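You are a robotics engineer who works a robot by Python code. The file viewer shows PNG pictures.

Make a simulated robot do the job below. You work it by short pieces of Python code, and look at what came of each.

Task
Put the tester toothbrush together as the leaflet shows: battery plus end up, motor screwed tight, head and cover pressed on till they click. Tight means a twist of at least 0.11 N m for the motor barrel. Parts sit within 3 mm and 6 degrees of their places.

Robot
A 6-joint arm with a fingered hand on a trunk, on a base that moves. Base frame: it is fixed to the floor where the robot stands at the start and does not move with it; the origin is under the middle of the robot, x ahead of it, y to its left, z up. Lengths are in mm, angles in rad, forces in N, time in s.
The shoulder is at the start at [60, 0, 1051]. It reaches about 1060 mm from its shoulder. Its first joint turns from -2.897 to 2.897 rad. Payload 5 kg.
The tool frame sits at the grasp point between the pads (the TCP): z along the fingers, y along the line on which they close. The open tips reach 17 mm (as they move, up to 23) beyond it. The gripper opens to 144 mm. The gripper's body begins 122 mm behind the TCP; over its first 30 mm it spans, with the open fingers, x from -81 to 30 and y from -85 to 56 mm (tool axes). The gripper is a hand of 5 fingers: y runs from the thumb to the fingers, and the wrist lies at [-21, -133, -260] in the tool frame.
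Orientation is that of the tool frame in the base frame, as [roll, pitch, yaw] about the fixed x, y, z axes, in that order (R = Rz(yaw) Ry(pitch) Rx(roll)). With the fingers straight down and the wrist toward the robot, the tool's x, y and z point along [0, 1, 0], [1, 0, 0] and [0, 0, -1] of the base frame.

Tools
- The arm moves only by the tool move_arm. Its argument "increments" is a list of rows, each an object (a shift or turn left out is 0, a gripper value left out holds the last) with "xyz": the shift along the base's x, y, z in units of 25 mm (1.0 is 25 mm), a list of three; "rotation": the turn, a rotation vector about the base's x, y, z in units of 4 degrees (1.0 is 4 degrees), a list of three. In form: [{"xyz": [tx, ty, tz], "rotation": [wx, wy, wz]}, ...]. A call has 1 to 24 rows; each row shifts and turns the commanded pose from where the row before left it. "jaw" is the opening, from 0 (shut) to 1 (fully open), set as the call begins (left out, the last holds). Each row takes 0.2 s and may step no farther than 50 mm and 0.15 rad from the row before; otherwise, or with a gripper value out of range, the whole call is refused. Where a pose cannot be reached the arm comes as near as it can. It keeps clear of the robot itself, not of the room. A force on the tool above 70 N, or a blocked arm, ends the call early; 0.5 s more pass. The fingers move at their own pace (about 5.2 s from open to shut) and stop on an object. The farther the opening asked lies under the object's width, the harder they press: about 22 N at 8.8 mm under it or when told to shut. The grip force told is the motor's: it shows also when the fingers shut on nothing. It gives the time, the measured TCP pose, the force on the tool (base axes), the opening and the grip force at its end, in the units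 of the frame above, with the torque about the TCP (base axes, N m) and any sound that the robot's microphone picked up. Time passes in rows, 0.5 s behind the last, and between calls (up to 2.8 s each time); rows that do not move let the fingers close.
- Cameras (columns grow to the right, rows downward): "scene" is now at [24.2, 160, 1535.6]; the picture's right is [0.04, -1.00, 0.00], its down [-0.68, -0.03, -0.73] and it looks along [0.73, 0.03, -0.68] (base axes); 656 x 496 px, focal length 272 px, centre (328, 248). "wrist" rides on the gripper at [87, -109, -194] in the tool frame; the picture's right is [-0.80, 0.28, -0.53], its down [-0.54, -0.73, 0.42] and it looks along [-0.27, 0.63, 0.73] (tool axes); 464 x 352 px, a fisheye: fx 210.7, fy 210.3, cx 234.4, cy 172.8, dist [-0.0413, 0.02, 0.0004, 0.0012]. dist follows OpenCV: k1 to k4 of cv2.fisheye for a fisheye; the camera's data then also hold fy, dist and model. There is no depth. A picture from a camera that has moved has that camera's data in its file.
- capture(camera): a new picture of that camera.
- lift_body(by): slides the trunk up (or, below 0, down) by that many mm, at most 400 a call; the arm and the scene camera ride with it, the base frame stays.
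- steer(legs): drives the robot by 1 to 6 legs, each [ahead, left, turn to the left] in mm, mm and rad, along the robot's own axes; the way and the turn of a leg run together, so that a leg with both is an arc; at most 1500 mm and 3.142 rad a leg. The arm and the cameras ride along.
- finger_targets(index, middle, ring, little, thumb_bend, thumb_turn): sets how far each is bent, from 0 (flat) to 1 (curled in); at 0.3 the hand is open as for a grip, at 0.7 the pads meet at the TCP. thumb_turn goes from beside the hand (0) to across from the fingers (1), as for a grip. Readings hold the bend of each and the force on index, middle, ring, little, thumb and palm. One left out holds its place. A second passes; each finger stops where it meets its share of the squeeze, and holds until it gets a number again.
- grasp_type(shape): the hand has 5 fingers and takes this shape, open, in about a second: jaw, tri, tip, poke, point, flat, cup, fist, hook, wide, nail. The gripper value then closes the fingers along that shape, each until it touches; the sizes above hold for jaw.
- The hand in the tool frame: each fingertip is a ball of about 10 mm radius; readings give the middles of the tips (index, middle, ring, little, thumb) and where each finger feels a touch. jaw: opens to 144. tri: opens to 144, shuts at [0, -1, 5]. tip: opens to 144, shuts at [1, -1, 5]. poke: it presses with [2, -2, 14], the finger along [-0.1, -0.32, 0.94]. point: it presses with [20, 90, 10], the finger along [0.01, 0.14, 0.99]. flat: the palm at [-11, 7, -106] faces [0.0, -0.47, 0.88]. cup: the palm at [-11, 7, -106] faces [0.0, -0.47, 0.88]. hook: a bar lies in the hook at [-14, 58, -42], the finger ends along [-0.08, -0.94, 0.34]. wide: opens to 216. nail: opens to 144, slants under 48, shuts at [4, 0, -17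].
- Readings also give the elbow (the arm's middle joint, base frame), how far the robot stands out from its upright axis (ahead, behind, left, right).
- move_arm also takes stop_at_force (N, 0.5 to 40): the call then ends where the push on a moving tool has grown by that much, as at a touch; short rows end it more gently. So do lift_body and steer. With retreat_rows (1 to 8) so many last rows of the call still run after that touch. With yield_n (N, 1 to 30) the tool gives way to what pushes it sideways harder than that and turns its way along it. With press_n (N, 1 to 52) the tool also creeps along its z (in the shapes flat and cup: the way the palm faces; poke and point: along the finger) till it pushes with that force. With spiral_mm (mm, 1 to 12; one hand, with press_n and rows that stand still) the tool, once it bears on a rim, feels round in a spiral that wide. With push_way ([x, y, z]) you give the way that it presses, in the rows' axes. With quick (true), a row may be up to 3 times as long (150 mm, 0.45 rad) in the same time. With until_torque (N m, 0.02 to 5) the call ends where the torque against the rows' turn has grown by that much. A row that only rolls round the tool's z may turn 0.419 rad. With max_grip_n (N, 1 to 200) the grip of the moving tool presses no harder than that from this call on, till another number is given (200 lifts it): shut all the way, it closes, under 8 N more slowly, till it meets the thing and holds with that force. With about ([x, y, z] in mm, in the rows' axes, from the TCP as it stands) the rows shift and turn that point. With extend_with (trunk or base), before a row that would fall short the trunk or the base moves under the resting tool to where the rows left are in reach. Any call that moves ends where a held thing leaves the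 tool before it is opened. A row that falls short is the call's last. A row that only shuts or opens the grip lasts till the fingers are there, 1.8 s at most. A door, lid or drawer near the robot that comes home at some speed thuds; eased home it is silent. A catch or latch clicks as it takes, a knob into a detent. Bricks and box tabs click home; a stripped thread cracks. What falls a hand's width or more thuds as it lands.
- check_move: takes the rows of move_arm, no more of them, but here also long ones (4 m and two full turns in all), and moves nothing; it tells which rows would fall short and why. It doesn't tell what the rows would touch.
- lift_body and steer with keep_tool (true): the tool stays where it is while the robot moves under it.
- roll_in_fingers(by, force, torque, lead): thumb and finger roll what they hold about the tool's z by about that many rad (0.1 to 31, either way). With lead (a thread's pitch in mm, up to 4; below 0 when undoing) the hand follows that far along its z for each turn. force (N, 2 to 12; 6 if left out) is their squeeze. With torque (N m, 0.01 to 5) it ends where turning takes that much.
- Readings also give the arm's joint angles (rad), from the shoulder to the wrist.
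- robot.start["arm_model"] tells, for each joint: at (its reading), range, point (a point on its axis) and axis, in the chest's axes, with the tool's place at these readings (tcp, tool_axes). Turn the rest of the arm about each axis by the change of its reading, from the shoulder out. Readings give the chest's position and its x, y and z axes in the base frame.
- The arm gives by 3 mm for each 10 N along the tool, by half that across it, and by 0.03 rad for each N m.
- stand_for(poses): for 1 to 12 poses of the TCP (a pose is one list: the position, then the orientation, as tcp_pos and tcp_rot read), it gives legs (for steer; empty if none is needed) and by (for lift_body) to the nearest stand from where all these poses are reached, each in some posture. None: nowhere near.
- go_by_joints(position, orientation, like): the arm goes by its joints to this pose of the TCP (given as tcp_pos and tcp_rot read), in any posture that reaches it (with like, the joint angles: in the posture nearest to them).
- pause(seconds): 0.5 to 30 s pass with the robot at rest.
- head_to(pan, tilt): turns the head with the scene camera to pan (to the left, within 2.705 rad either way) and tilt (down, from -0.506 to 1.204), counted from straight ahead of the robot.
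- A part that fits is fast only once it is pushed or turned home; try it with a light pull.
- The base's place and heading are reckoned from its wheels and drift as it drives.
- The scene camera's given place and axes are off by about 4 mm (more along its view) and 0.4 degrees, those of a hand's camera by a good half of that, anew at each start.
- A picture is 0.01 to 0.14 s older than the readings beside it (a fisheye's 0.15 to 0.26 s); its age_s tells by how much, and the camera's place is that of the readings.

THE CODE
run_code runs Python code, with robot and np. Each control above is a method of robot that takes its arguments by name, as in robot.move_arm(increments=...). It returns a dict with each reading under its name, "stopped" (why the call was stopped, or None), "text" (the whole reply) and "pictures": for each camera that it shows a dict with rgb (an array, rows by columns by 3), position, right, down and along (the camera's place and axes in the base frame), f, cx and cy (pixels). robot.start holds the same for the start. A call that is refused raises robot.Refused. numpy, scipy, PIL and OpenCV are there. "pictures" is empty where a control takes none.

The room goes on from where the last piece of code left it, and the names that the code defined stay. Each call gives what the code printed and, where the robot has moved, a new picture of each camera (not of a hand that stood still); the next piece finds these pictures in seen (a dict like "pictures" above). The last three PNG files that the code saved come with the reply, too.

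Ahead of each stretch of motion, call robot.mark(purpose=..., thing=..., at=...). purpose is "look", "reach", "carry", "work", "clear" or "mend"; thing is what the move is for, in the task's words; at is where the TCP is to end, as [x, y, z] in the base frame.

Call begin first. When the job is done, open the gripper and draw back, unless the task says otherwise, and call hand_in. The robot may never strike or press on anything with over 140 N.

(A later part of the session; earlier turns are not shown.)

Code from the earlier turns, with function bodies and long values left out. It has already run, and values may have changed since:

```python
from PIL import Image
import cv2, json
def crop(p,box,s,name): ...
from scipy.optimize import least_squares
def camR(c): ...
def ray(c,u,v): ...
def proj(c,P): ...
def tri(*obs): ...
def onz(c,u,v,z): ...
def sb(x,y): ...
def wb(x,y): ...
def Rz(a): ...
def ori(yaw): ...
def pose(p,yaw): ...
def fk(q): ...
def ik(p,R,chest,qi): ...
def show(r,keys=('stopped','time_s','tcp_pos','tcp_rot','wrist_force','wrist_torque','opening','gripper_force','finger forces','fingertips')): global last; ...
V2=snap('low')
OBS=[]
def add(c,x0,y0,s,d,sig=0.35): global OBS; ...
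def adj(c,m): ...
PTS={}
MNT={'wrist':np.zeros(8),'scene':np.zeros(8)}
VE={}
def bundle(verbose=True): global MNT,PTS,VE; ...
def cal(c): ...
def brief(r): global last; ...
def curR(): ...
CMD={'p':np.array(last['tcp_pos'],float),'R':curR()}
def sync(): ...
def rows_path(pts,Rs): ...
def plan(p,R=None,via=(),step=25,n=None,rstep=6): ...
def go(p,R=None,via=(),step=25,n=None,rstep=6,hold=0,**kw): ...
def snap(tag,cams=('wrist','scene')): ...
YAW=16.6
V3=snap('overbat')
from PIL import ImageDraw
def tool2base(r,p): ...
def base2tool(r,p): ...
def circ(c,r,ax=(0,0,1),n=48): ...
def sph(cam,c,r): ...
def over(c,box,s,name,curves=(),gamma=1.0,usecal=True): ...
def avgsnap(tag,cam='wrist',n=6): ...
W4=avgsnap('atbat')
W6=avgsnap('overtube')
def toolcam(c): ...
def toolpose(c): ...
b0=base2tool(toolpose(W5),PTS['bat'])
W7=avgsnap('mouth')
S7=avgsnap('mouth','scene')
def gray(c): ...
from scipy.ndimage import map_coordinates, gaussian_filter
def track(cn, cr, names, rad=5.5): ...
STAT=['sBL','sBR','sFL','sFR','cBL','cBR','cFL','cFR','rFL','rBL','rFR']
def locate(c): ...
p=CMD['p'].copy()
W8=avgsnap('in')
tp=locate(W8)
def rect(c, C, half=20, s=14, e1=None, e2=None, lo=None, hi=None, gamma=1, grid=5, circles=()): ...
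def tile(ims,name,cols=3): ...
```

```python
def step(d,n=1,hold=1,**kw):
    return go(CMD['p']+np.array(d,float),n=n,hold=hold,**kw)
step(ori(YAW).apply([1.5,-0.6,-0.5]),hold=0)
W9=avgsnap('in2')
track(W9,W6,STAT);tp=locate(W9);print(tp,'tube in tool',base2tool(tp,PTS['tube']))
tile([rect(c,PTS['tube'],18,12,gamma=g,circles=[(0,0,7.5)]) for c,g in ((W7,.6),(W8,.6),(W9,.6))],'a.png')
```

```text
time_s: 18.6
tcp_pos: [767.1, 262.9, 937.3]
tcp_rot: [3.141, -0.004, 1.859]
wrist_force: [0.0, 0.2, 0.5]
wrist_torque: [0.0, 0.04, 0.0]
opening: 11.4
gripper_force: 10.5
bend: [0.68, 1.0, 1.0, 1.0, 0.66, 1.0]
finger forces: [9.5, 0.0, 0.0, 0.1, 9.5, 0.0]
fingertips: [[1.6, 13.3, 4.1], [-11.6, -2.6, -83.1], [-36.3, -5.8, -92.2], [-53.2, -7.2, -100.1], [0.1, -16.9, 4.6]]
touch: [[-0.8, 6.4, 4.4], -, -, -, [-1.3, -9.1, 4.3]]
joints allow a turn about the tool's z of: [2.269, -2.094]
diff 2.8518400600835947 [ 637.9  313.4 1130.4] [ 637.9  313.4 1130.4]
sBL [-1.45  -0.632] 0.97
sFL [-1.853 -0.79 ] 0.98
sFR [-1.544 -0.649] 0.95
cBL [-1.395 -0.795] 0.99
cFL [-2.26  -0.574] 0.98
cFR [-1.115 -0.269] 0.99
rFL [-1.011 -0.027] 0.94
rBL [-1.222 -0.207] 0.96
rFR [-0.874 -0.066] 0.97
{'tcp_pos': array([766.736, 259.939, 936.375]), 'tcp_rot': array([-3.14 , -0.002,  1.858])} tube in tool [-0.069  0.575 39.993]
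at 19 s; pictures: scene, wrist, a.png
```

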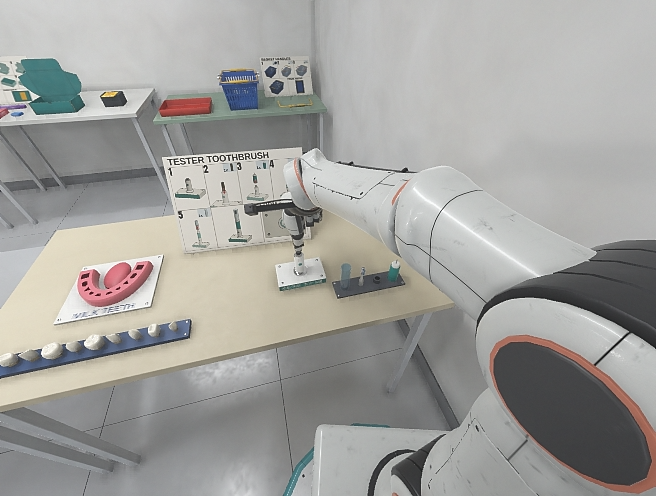

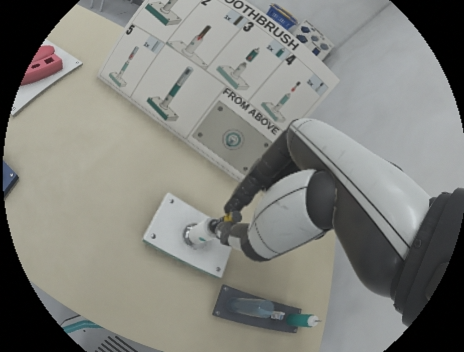

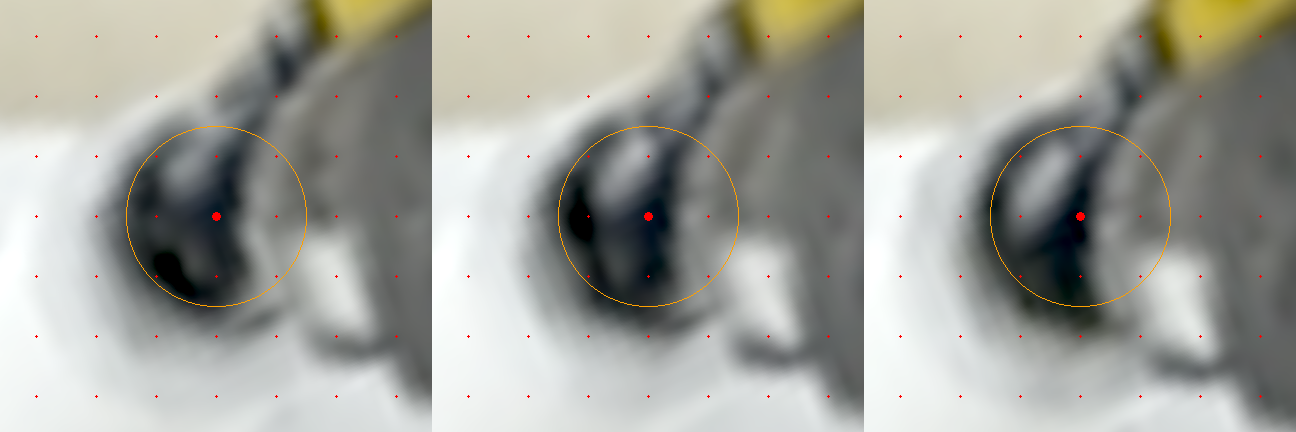

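```python
step([0,0,-21],n=6,hold=1,stop_at_force=4)
W10=avgsnap('in3')
track(W10,W6,STAT);tp=locate(W10);print(tp,'tube in tool',base2tool(tp,PTS['tube']))
tile([rect(c,PTS['tube'],18,12,gamma=g,circles=[(0,0,7.5)]) for c,g in ((W8,.6),(W9,.6),(W10,.6))],'a.png')
over(W10,(180,195,250,265),12,'b.png',gamma=.7)
```

```text
time_s: 20.2
tcp_pos: [765.6, 262.9, 915.7]
tcp_rot: [3.141, 0.0, 1.86]
wrist_force: [1.0, 0.3, 0.2]
wrist_torque: [-0.03, -0.04, 0.01]
opening: 11.4
gripper_force: 10.0
bend: [0.68, 1.0, 1.0, 1.0, 0.66, 1.0]
finger forces: [10.0, 0.0, 0.0, 0.1, 9.1, 0.0]
fingertips: [[1.6, 13.3, 4.1], [-11.6, -2.6, -83.1], [-36.3, -5.8, -92.2], [-53.2, -7.2, -100.1], [0.1, -16.9, 4.6]]
touch: [[-0.5, 5.8, 4.8], -, -, -, [-1.3, -8.3, 3.5]]
joints allow a turn about the tool's z of: [2.443, 0.0]
diff 1.5869007967607105 [ 637.3  313.2 1108.7] [ 637.3  313.2 1108.7]
sBL [-0.64   0.123] 0.94
sFL [-0.731 -0.199] 0.97
sFR [-0.895 -0.259] 0.97
cBL [-0.361 -0.174] 0.99
cFL [-1.409  0.005] 0.97
cFR [-0.098 -0.097] 0.99
rFL [ 0.006 -0.022] 0.95
rBL [-0.34  -0.048] 0.97
rFR [-0.343 -0.201] 0.93
{'tcp_pos': array([765.908, 261.162, 915.152]), 'tcp_rot': array([-3.141, -0.001,  1.859])} tube in tool [-1.415  0.957 18.769]
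at 20 s; pictures: scene, wrist, a.png, b.png
```

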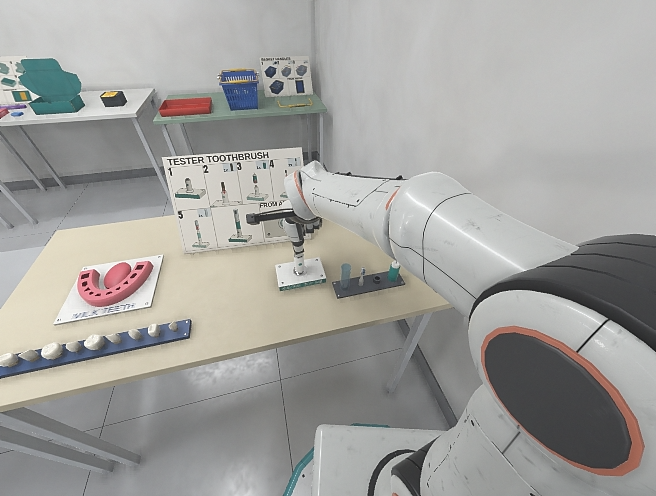

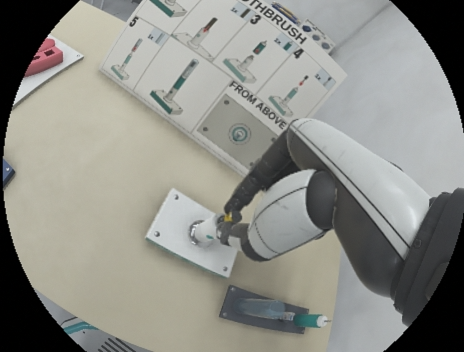

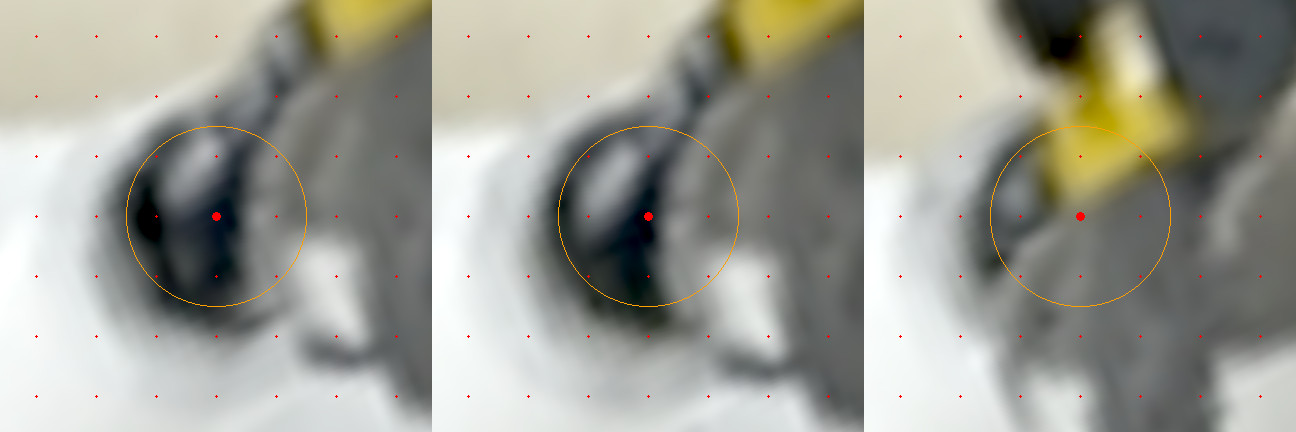

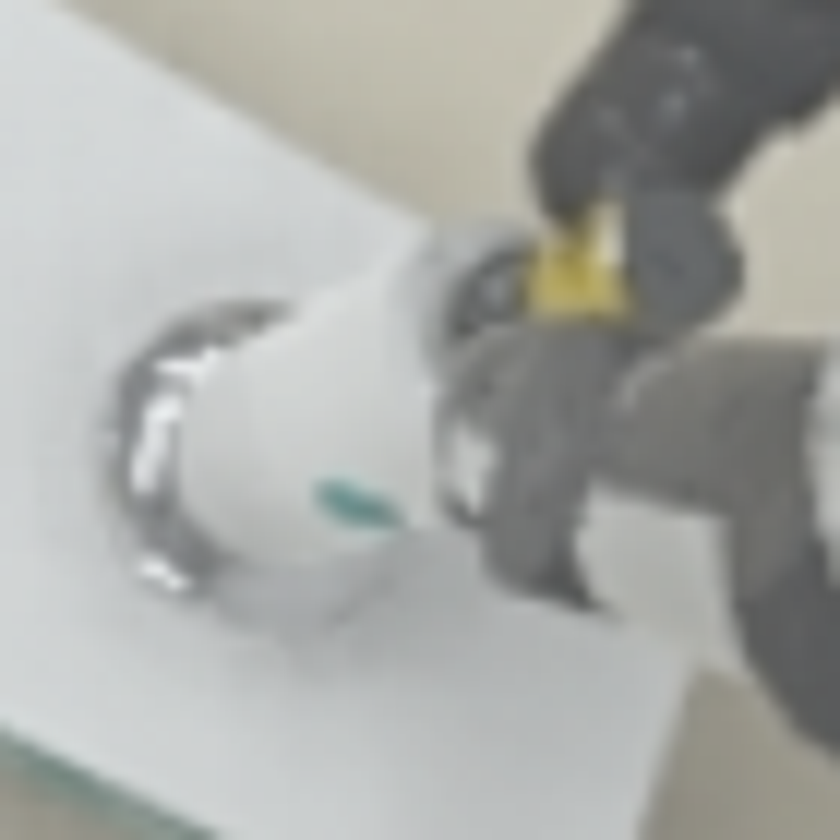

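```python
robot.mark(purpose='clear',thing='battery',at=(CMD['p']+[0,0,30]).tolist())
rows=[{'xyz':[0,0,0]}]*3+[{'xyz':[0,0,.3]},{'xyz':[0,0,.45]},{'xyz':[0,0,.45]}]
brief(robot.move_arm(increments=rows,jaw=0.34));CMD['p']=CMD['p']+[0,0,30]
W11=avgsnap('batin');S11=avgsnap('batin','scene')
track(W11,W6,STAT);tp=locate(W11);print(tp,'tube in tool',base2tool(tp,PTS['tube']))
over(W11,(180,195,250,265),12,'b.png',gamma=.7)
over(W11,(200,270,340,345),9,'a.png',gamma=.8)
```

```text
time_s: 23.1
tcp_pos: [767.5, 263.2, 946.3]
tcp_rot: [3.141, -0.003, 1.859]
wrist_force: [1.1, -0.6, -0.1]
wrist_torque: [0.01, 0.04, 0.01]
opening: 50.7
gripper_force: 0.1
bend: [0.56, 0.93, 0.95, 0.96, 0.55, 1.0]
finger forces: [0.0, 0.1, 0.0, 0.1, 0.1, 0.0]
fingertips: [[0.0, 35.4, 5.6], [-12.1, -6.3, -67.8], [-35.1, -9.8, -79.2], [-50.7, -11.8, -88.1], [-0.1, -36.2, 4.9]]
joints allow a turn about the tool's z of: [2.269, -2.094]
diff 4.879151155956113 [ 639.3  315.  1139.4] [ 639.3  315.  1139.4]
diff 0.8871531192630475 [ 227.1  160.6 1435.8] [ 227.1  160.6 1435.8]
sBL [-0.616 -1.21 ] 0.94
sFL [-0.888 -1.264] 0.99
sFR [-0.703 -1.015] 0.96
cBL [-0.649 -1.179] 0.99
cFL [-1.437 -0.853] 0.98
cFR [-0.372 -1.091] 0.98
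rFL [-0.166 -0.559] 0.95
rBL [-0.345 -0.606] 0.96
rFR [-0.237 -0.874] 0.97
{'tcp_pos': array([767.4  , 261.985, 945.187]), 'tcp_rot': array([-3.142, -0.001,  1.858])} tube in tool [-1.827 -0.717 48.803]
at 23 s; pictures: scene, wrist, b.png, a.png
```

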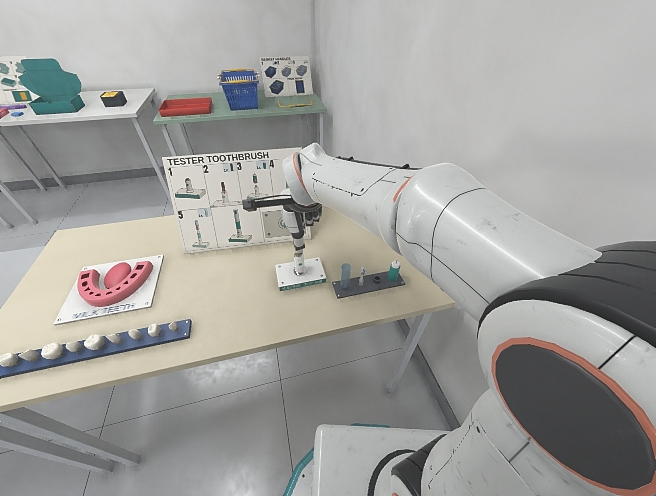

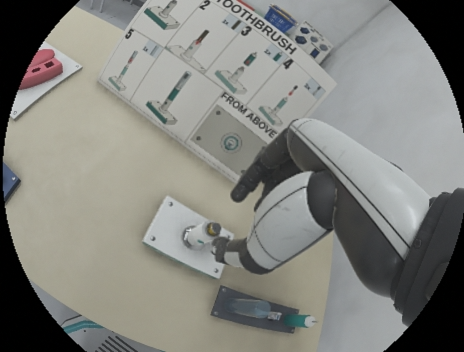

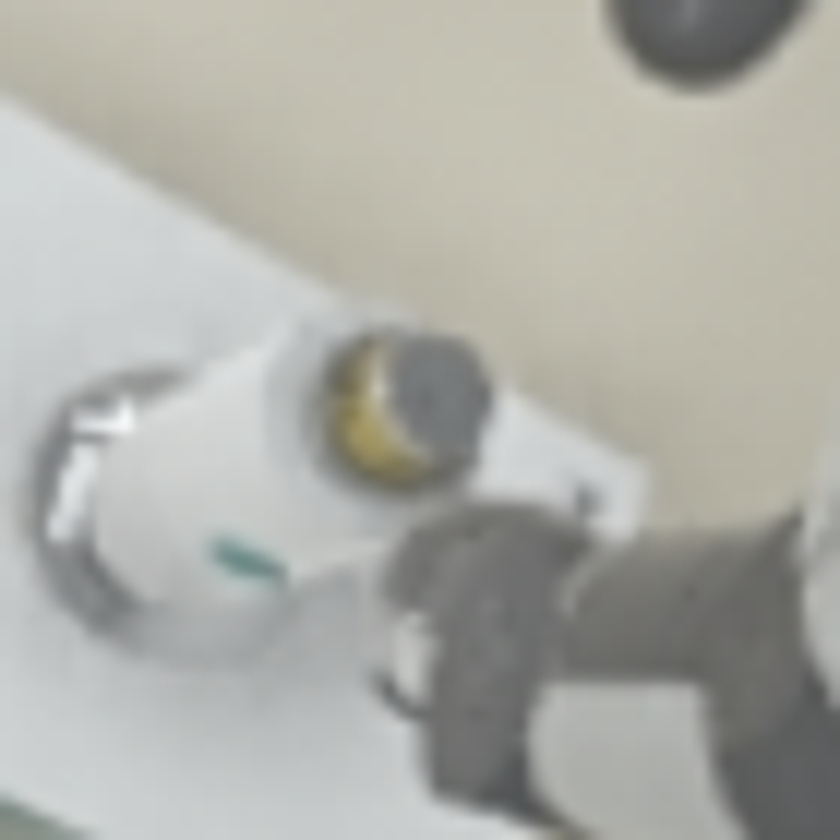

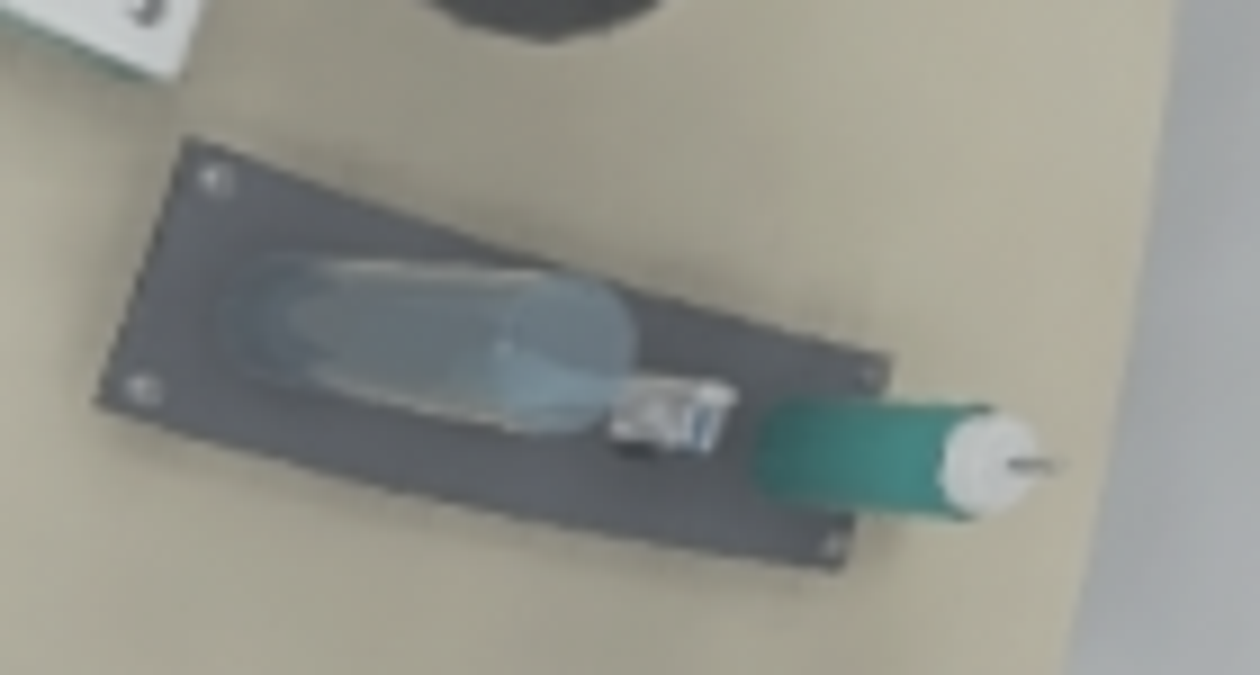

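```python
def px(c,x0,y0,s,x,y): return (cal(c),x0+x/s-.5,y0+y/s-.5)
L={}
L['dTL']=tri(px(W6,90,0,4.5,563,509),px(V3['wrist'],60,0,6,605,185),px(V2['wrist'],0,0,4,372,237))
L['dBL']=tri(px(W6,90,0,4.5,476,623),px(V3['wrist'],60,0,6,501,326),px(V2['wrist'],0,0,4,337,334))
L['dTR']=tri(px(W6,90,0,4.5,765,667),px(V3['wrist'],60,0,6,841,339),px(V2['wrist'],0,0,4,523,296))
L['dBR']=tri(px(W6,90,0,4.5,675,772),px(V3['wrist'],60,0,6,729,483),px(V2['wrist'],0,0,4,483,394))
L['TR']=tri(px(W6,90,0,4.5,1097,379),px(V2['wrist'],0,0,4,733,11))
L['BL']=tri(px(W6,90,0,4.5,25,362),px(V3['wrist'],60,0,6,68,141))
for k,v in L.items():print(k,v)
Q=np.array([v[0] for v in L.values()]);cen=Q.mean(0);nrm=np.linalg.svd(Q-cen)[2][2];nrm*=np.sign(nrm[2]);e1=np.cross([0,0,1],nrm);e1/=np.linalg.norm(e1);e2=np.cross(nrm,e1);print(nrm,e1,e2,(Q-cen)@np.array([e1,e2,nrm]).T)
def rectraw(c,C,hx,hy,s,e1,e2):
    a=(np.arange(int(2*hx*s))+.5)/s-hx;b=(np.arange(int(2*hy*s))+.5)/s-hy
    X,Y=np.meshgrid(a,-b);uv=proj(cal(c),np.array(C)+X[...,None]*e1+Y[...,None]*e2).astype(np.float32)
    return cv2.remap(c['rgb'].astype(np.float32),uv[...,0],uv[...,1],cv2.INTER_LANCZOS4)
def superres(cs,C,hx,hy,s,e1,e2,sharp=1.0,sg=1.3):
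    ims=[rectraw(c,C,hx,hy,s,e1,e2) for c in cs];ref=ims[0].mean(2);acc=[ims[0]/ims[0].mean()]
    for m in ims[1:]:
        try:
            cc,Wm=cv2.findTransformECC(ref,m.mean(2),np.eye(2,3,dtype=np.float32),cv2.MOTION_AFFINE,(3,100,1e-5),None,5)
            m=cv2.warpAffine(m,Wm,ref.shape[::-1],flags=cv2.INTER_LINEAR+cv2.WARP_INVERSE_MAP,borderMode=cv2.BORDER_REPLICATE);acc.append(m/m.mean())
        except Exception as e: print('x')
    a=np.mean(acc,0);a=a+sharp*(a-cv2.GaussianBlur(a,(0,0),sg*s));lo,hi=np.percentile(a,[.2,99.9])
    return Image.fromarray((255*np.clip((a-lo)/(hi-lo),0,1)).astype(np.uint8))
cs=[W10,W9,W8,W7,W6,W11]
superres(cs,cen+e1*(-60)+e2*140,200,75,3.5,e1,e2).save('a.png')
dc=Q[:4].mean(0)
superres(cs,dc,50,34,12,e1,e2).save('b.png')
superres(cs,dc-e1*190+e2*10,130,80,5,e1,e2).save('c.png')
```

```text
dTL (array([947.423, 389.443, 888.829]), array([0.554, 0.304, 0.842]))
dBL (array([915.522, 382.086, 833.633]), array([0.657, 0.284, 0.842]))
dTR (array([973.669, 279.875, 888.278]), array([0.539, 0.178, 0.613]))
dBR (array([941.328, 271.852, 833.511]), array([0.645, 0.364, 0.857]))
TR (array([1079.858,  275.855, 1063.951]), array([0.345, 0.345]))
BL (array([842.28 , 654.736, 800.455]), array([0.574, 0.574]))
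[-0.841 -0.174  0.512] [ 0.202 -0.979  0.   ] [0.501 0.104 0.859] [[ -14.04     3.615    1.852]
 [ -13.294  -60.556    1.735]
 [  98.573    4.942   -1.455]
 [  99.881  -59.15    -0.866]
 [ 124.007  208.669   -0.226]
 [-295.126  -97.519   -1.04 ]]
at 23 s; pictures: a.png, b.png, c.png
```

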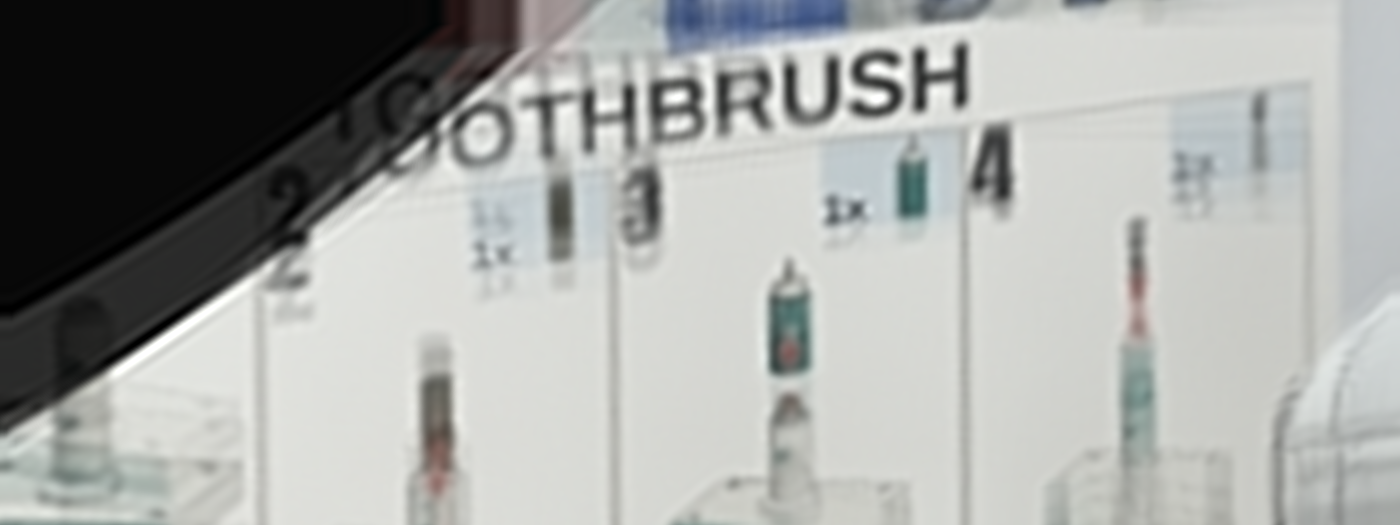

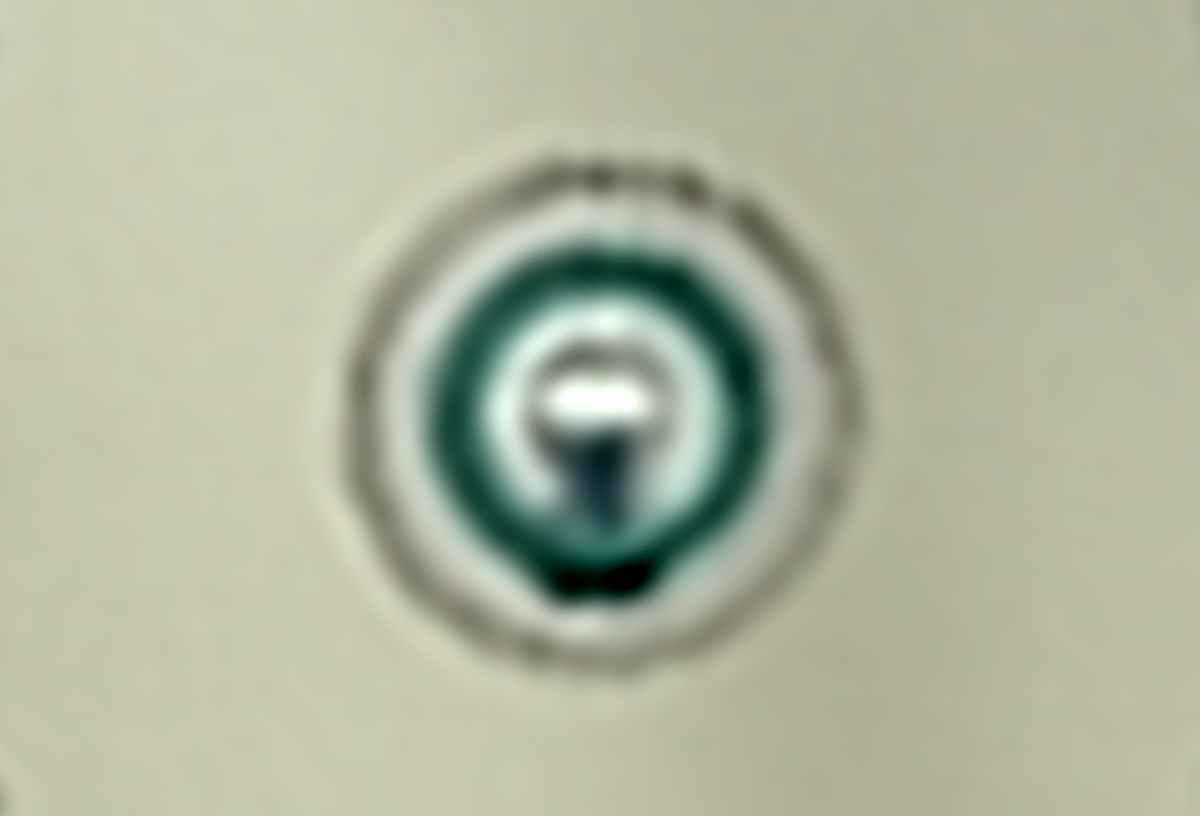

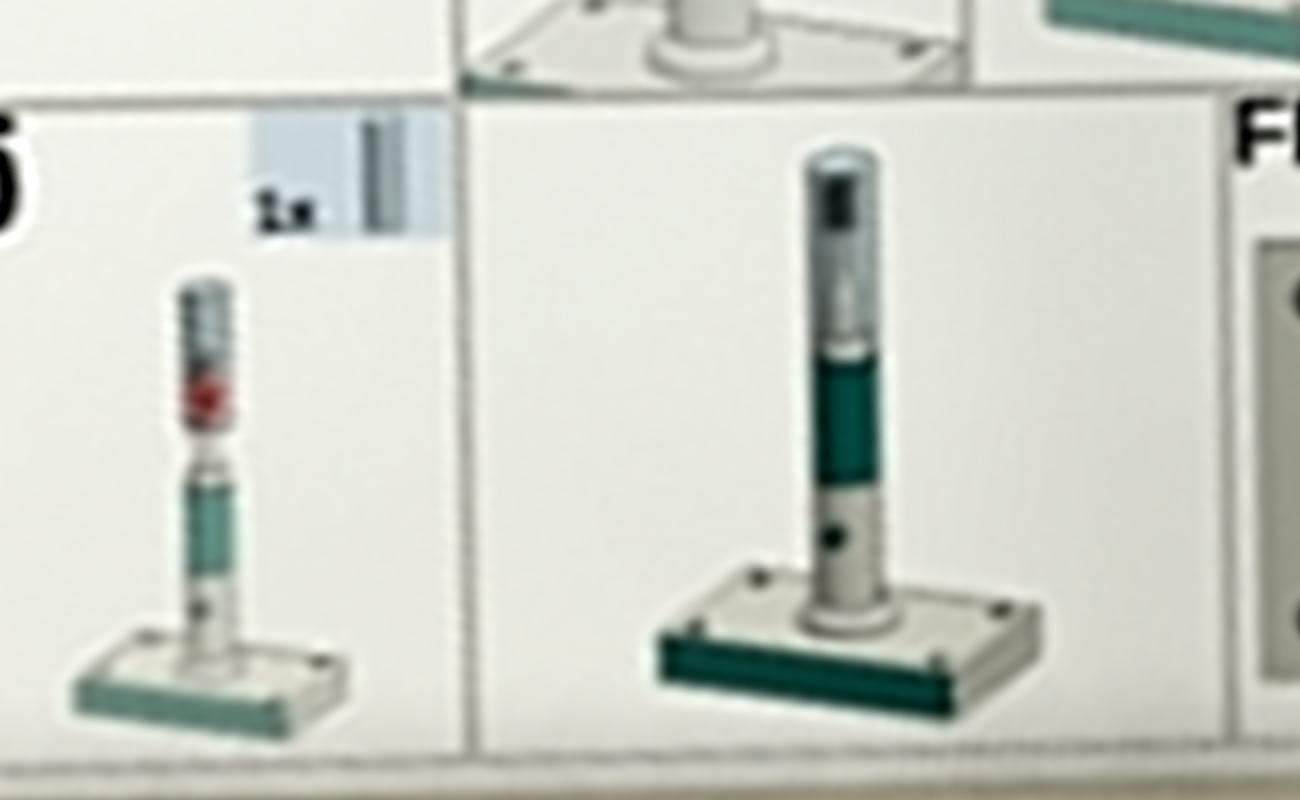

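```python
superres([W7,W9,W8,W6,W11],cen+e1*(-34)+e2*105,35,42,10,e1,e2).save('a.png')
def side(c,C,half=(20,55),s=7,**kw):
    d=np.array(C)-cal(c)['position'];d[2]=0;d/=np.linalg.norm(d)
    return rect(c,C,half,s,e1=np.cross(d,[0,0,1]),e2=[0,0,1],**kw)
Cm=np.r_[PTS['tip'][:2],850]
tile([side(c,Cm) for c in (W10,W11,V2['wrist'],V2['scene'])],'b.png',4)
Ct=np.r_[PTS['tube'][:2],870]
tile([side(c,Ct) for c in (W4,V3['wrist'],W11,S11)],'c.png',4)
```

```text
at 23 s; pictures: a.png, b.png, c.png
```

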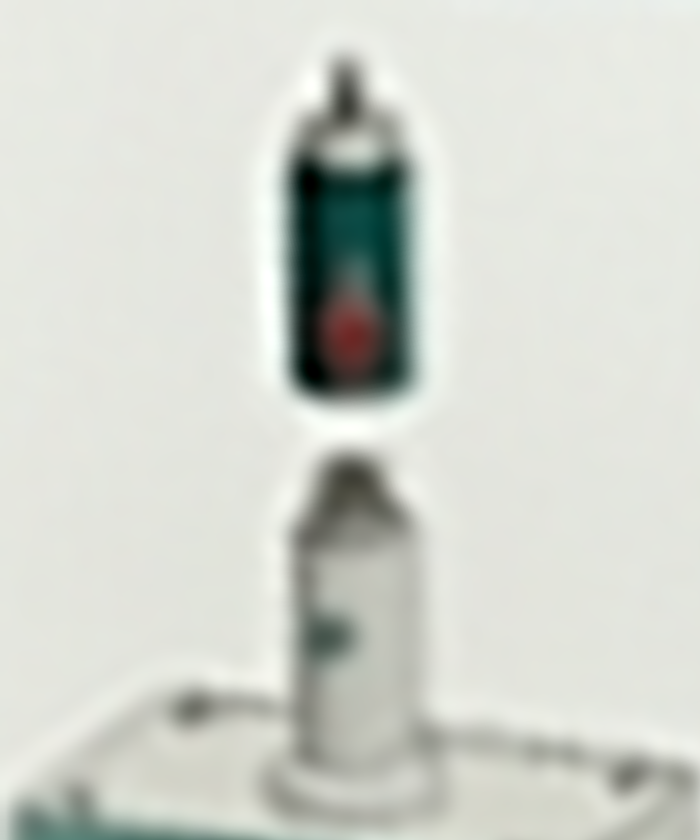

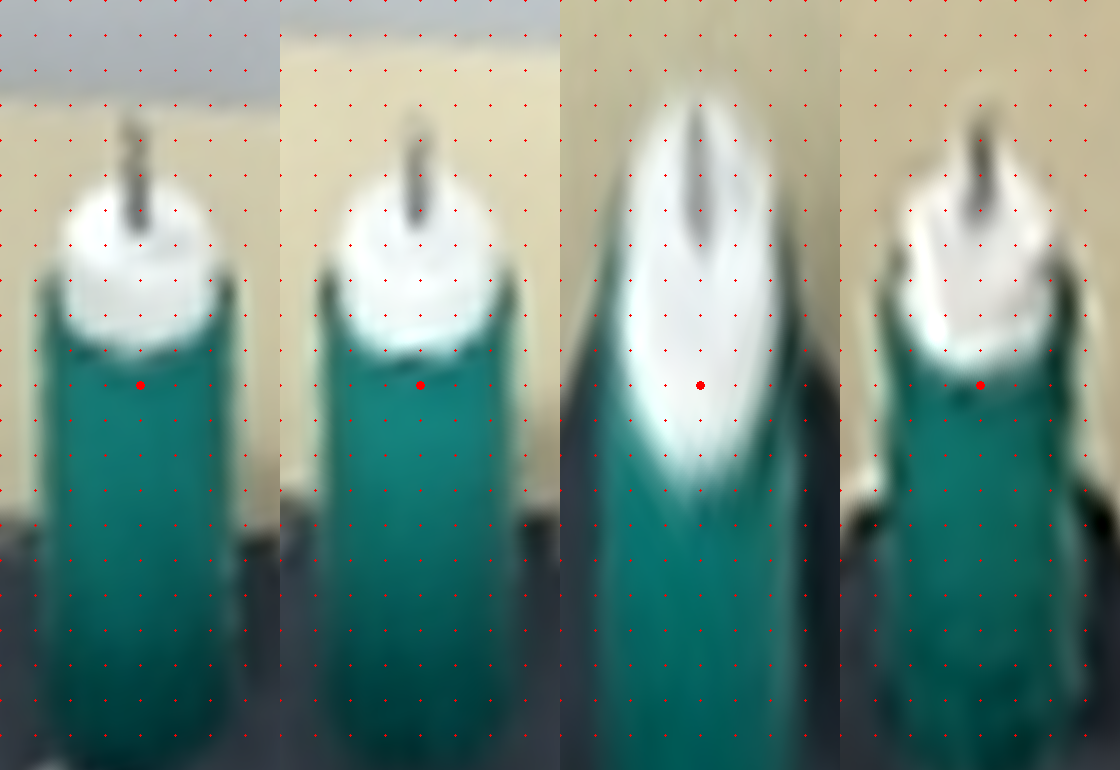

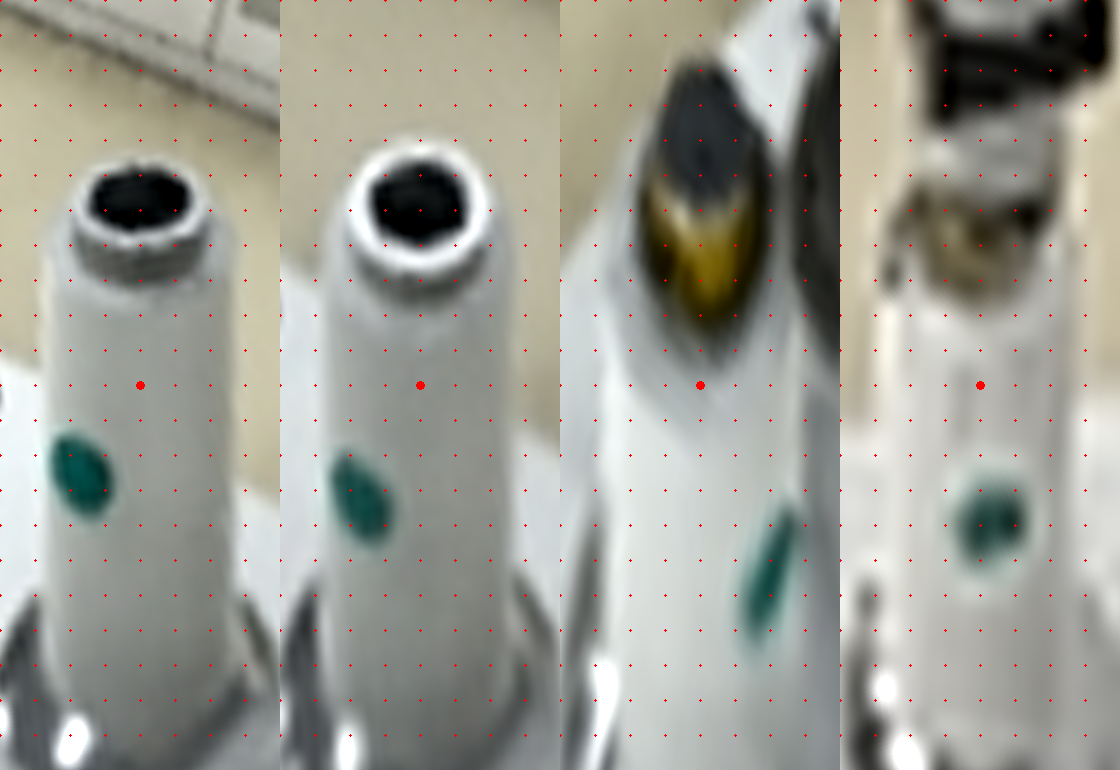

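```python
CMD['p']=np.array(toolpose(W11)['tcp_pos']);CMD['R']=ori(YAW)
tgt=np.array([765.8,-14.8,854.])
robot.mark(purpose='reach',thing='motor barrel',at=tgt.tolist())
via=[[767,120,965],tgt+[0,0,120],tgt+[0,0,110],tgt+[0,0,50]]
print(np.array(plan(tgt,None,via,n=14)[0]))
go(tgt,via=via,n=14,hold=1)
W12=avgsnap('atmot');S12=avgsnap('atmot','scene')
track(W12,W4,STAT);tp=locate(W12);print(tp,'tip in tool',base2tool(tp,PTS['tip']))
M=PTS['tip'].copy()
def motor_curves(P,ax=(0,0,1)):
    # P = centre of the barrel's lower rim
    P=np.array(P,float);ax=np.array(ax,float)
    return [circ(P,13.7,ax),circ(P+57*ax,13.7,ax),circ(P+65*ax,11,ax),np.array([P+65*ax,P+81*ax])]
over(W12,(180,165,280,265),11,'a.png',motor_curves([M[0],M[1],807]),gamma=.8)
over(W12,(180,165,280,265),11,'b.png',gamma=.8)
```

```text
[[767.354 247.005 947.234]
 [767.285 227.648 949.754]
 [767.189 204.234 952.611]
 [767.064 177.285 955.618]
 [766.908 147.494 958.52 ]
 [766.725 115.696 960.942]
 [766.518  82.832 962.284]
 [766.294  49.962 961.383]
 [766.067  18.731 955.386]
 [765.883  -4.767 937.782]
 [765.816 -12.98  912.16 ]
 [765.802 -14.584 888.638]
 [765.8   -14.792 869.119]
 [765.8   -14.8   854.   ]]
time_s: 27.0
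tcp_pos: [765.4, -15.1, 854.1]
tcp_rot: [3.14, -0.004, 1.861]
wrist_force: [0.6, -0.2, -0.7]
wrist_torque: [0.03, 0.04, -0.01]
opening: 50.7
gripper_force: 0.0
bend: [0.56, 0.93, 0.95, 0.96, 0.55, 1.0]
finger forces: [0.0, 0.0, 0.1, 0.0, 0.1, 0.0]
fingertips: [[0.0, 35.4, 5.6], [-12.1, -6.3, -67.8], [-35.1, -9.8, -79.2], [-50.7, -11.8, -88.1], [-0.1, -36.2, 4.9]]
joints allow a turn about the tool's z of: [0.0, -1.745]
diff 4.244561046891327 [ 636.1   37.8 1046.6] [ 636.1   37.8 1046.6]
diff 0.8884521292289536 [ 227.1  159.7 1436. ] [ 227.1  159.7 1436. ]
sBL [1.277 2.727] 0.68
sBR [-0.495  0.622] 0.94
sFL [0.124 0.761] 0.88
sFR [-0.515  0.315] 0.95
cBL [-0.388  0.207] 0.95
cBR [-1.022  0.435] 0.97
cFL [0.141 0.709] 0.98
cFR [-0.905 -0.19 ] 0.97
rFL [0.219 0.525] 0.99
rBL [-0.131  0.424] 0.71
{'tcp_pos': array([764.55 , -13.457, 853.586]), 'tcp_rot': array([-3.141, -0.004,  1.859])} tip in tool [ -1.801   0.403 -32.093]
at 27 s; pictures: scene, wrist, a.png, b.png
```

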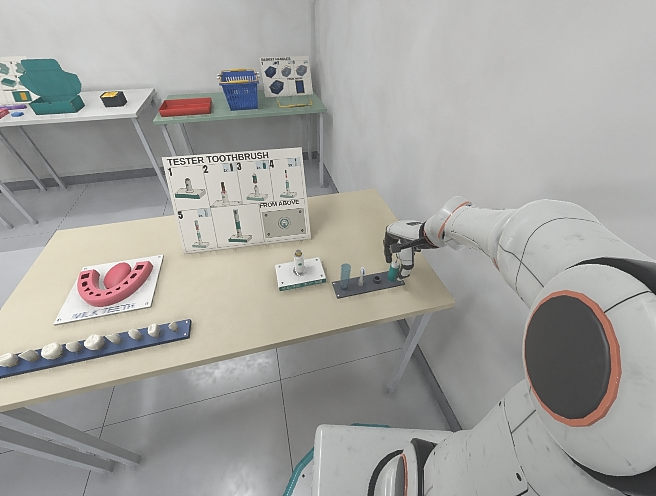

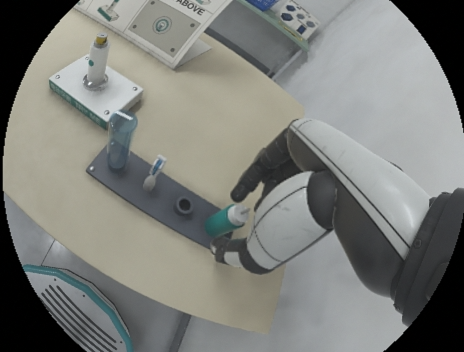

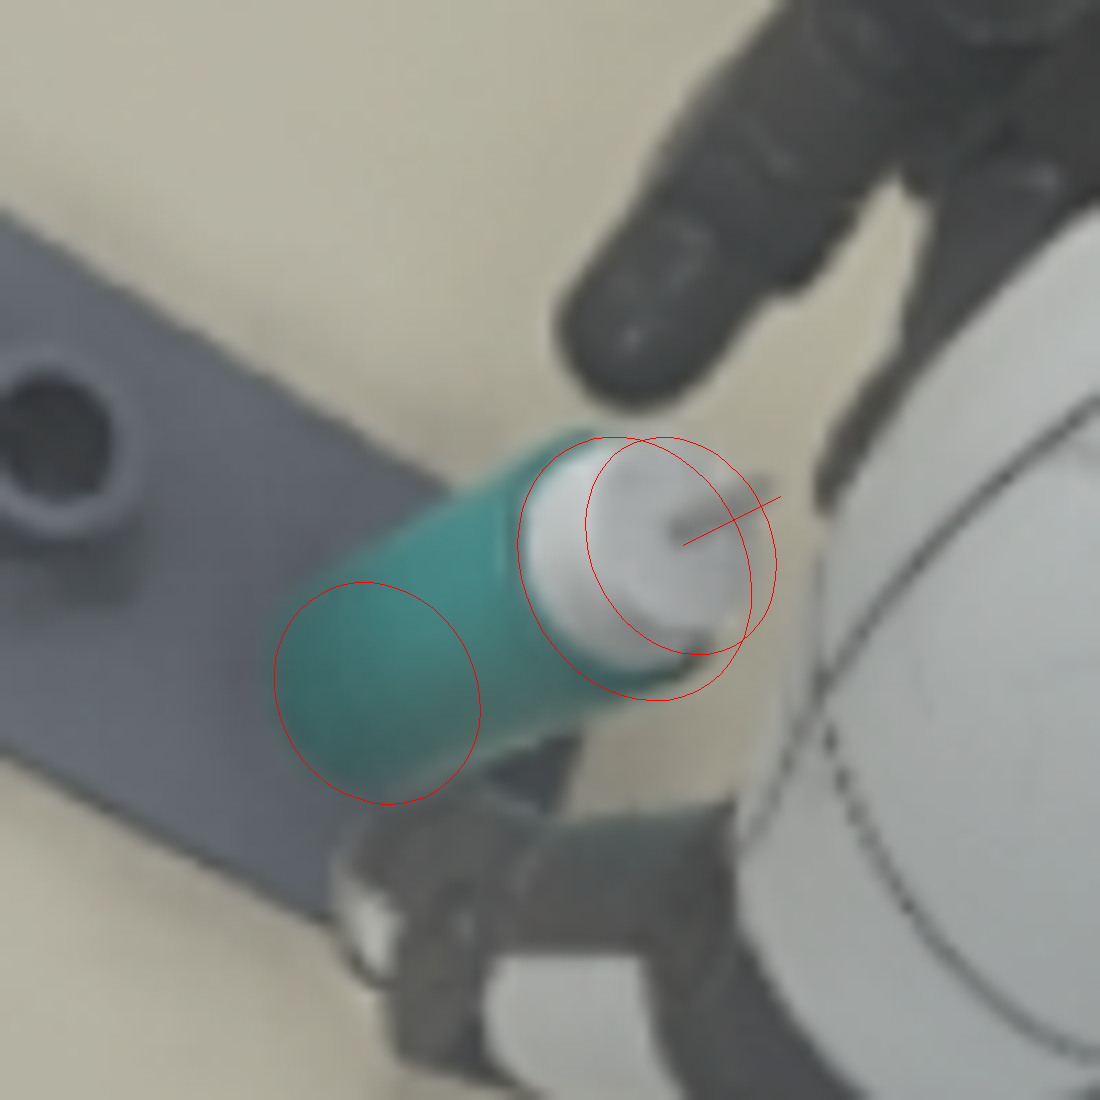

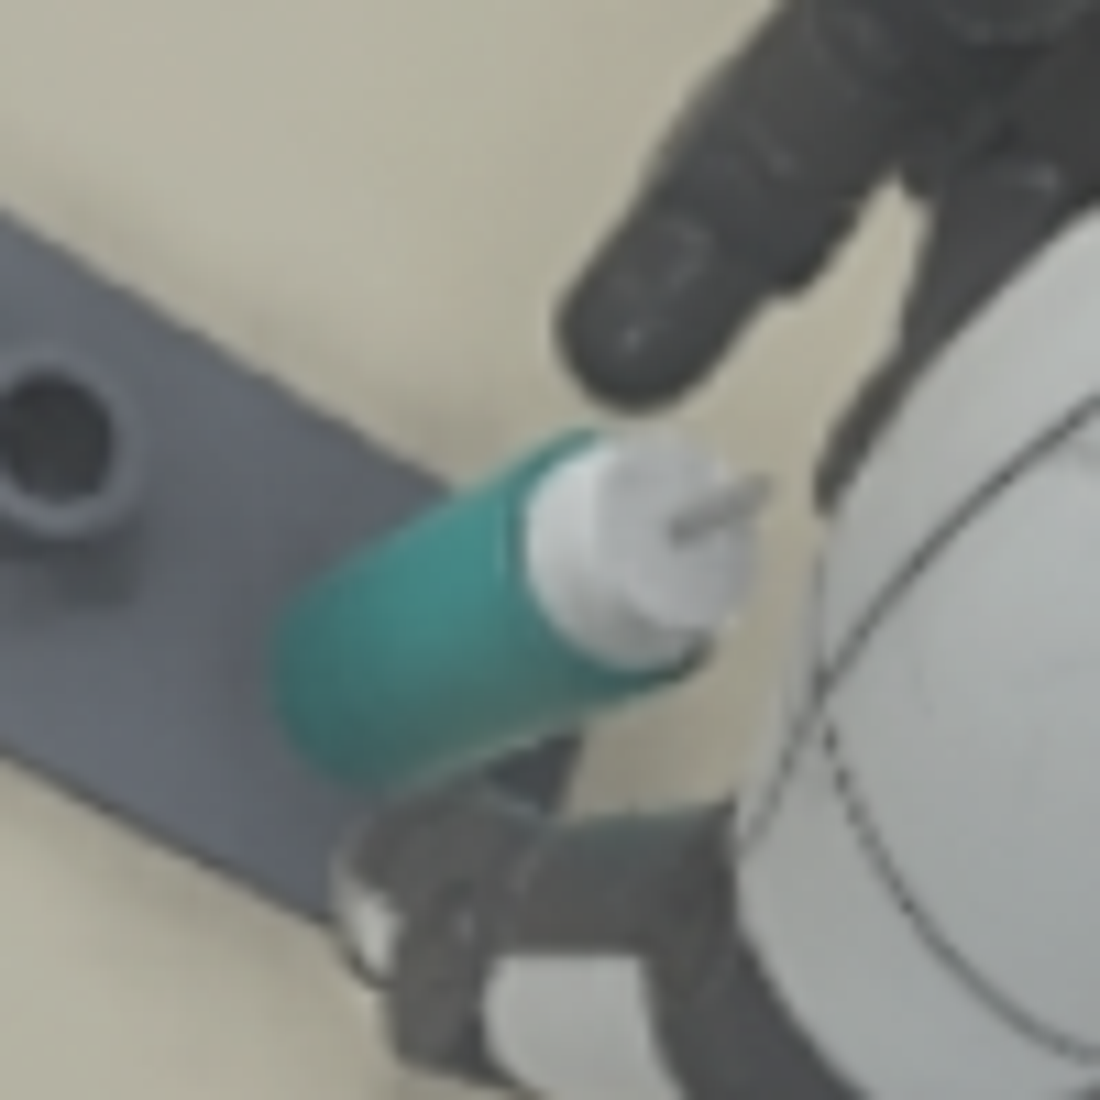

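```python
brief(robot.move_arm(increments=[{'xyz':[0,0,0]}]*3,jaw=0,max_grip_n=15))
W13=avgsnap('gripmot')
track(W13,W12,STAT);tp=locate(W13);print(tp,'tip in tool',base2tool(tp,PTS['tip']))
over(W13,(180,165,280,265),11,'a.png',motor_curves([M[0],M[1],807]),gamma=.8)
p0=CMD['p'].copy();tg=np.array([767,260.5,896.4+9+47+14]);via=[p0+[0,0,80],p0+[0,0,160],p0+[0,40,160],tg+[0,-30,35]]
for y1 in (100,):
    pts,Rs=plan(tg,ori(YAW+y1),via,n=10)
    pts+=[tg-[0,0,28]]*9;Rs+=[ori(YAW+y1-a) for a in np.linspace(0,y1+125,9)]
    print(robot.check_move(increments=rows_path(pts,Rs))['text'])
print(np.array(pts))
q=np.array(last['joint angles']);ch=np.array(last['chest position'])
for a,b in zip(pts,Rs):
    q,e=ik(a,b,ch,q);print(q,round(e,1))
```

```text
time_s: 29.3
tcp_pos: [765.4, -15.2, 854.1]
tcp_rot: [3.14, -0.004, 1.861]
wrist_force: [0.3, -0.2, -0.6]
mean force: [0.01, -0.02, 0.16]
wrist_torque: [0.0, 0.01, -0.02]
opening: 21.3
gripper_force: 15.2
bend: [0.64, 0.99, 1.0, 1.0, 0.63, 1.0]
finger forces: [14.5, 0.0, 0.1, 0.0, 14.3, 0.0]
fingertips: [[1.2, 18.2, 5.7], [-11.8, -5.0, -80.4], [-36.6, -8.6, -90.8], [-52.3, -9.1, -99.1], [-0.4, -22.9, 3.6]]
touch: [[-0.6, 13.3, 6.0], -, -, -, [-1.2, -15.5, 3.8]]
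joints allow a turn about the tool's z of: [0.0, -1.745]
diff 4.996177426201672 [ 636.    37.7 1046.6] [ 636.    37.7 1046.6]
sBR [-0.33   0.847] 0.96
sFL [0.068 0.891] 0.94
sFR [-0.339  0.709] 0.97
cBL [-0.206  0.213] 0.98
cBR [-0.815  0.585] 0.99
cFL [0.018 0.907] 0.99
cFR [-0.826  0.015] 0.98
rFL [0.345 1.251] 1.0
{'tcp_pos': array([764.635, -12.906, 853.488]), 'tcp_rot': array([ 3.142, -0.005,  1.859])} tip in tool [ -2.29    0.176 -32.194]
every row is in reach
fingertips at the last pose, as now bent (base frame): [[760.0, 242.0, 932.0], [755.0, 269.0, 1018.0], [733.0, 281.0, 1029.0], [718.0, 286.0, 1037.0], [772.0, 283.0, 934.0]]
[[765.8   -14.705 878.142]
 [765.803 -13.308 911.277]
 [765.827  -4.951 951.113]
 [765.941  25.112 985.202]
 [766.15   72.396 998.27 ]
 [766.383 121.7   999.393]
 [766.607 167.92  995.143]
 [766.799 208.118 987.944]
 [766.939 239.921 978.618]
 [767.    260.5   966.4  ]
 [767.    260.5   938.4  ]
 [767.    260.5   938.4  ]
 [767.    260.5   938.4  ]
 [767.    260.5   938.4  ]
 [767.    260.5   938.4  ]
 [767.    260.5   938.4  ]
 [767.    260.5   938.4  ]
 [767.    260.5   938.4  ]
 [767.    260.5   938.4  ]]
[ 0.218 -0.049  0.     2.134  0.472  0.706 -1.259] 0.0
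[ 0.247 -0.043  0.     2.042  0.423  0.902 -1.428] 0.0
[ 0.257 -0.021  0.     1.918  0.35   1.131 -1.603] 0.0
[ 0.212  0.015  0.     1.794  0.278  1.334 -1.753] 0.0
[ 0.124  0.071  0.     1.698  0.23   1.473 -1.89 ] 0.0
[ 0.027  0.145  0.     1.608  0.188  1.586 -2.024] 0.0
[-0.066  0.23   0.     1.511  0.142  1.689 -2.153] 0.0
[-0.147  0.317  0.     1.414  0.093  1.783 -2.269] 0.0
[-0.211  0.396  0.     1.327  0.047  1.862 -2.369] 0.0
[-0.253  0.457  0.     1.269  0.012  1.913 -2.449] 0.0
[-0.253  0.465  0.     1.325  0.048  1.841 -2.452] 0.0
[-0.237  0.275  0.     1.592  0.284  1.392 -1.941] 0.0
[-0.285  0.107  0.     1.804  0.344  0.969 -1.349] 0.0
[-0.402  0.002  0.     1.924  0.001  0.677 -0.45 ] 0.0
[-0.552  0.002  0.     1.924 -0.664  0.789  0.556] 0.0
[-0.668  0.108  0.     1.804 -1.006  1.188  1.068] 0.0
[-0.715  0.276  0.     1.591 -1.151  1.636  1.304] 0.0
[-0.7    0.466  0.     1.324 -1.264  2.093  1.415] 0.0
[-0.642  0.651  0.     1.04  -1.454  2.607  1.406] 0.0
at 29 s; pictures: scene, wrist, a.png
```

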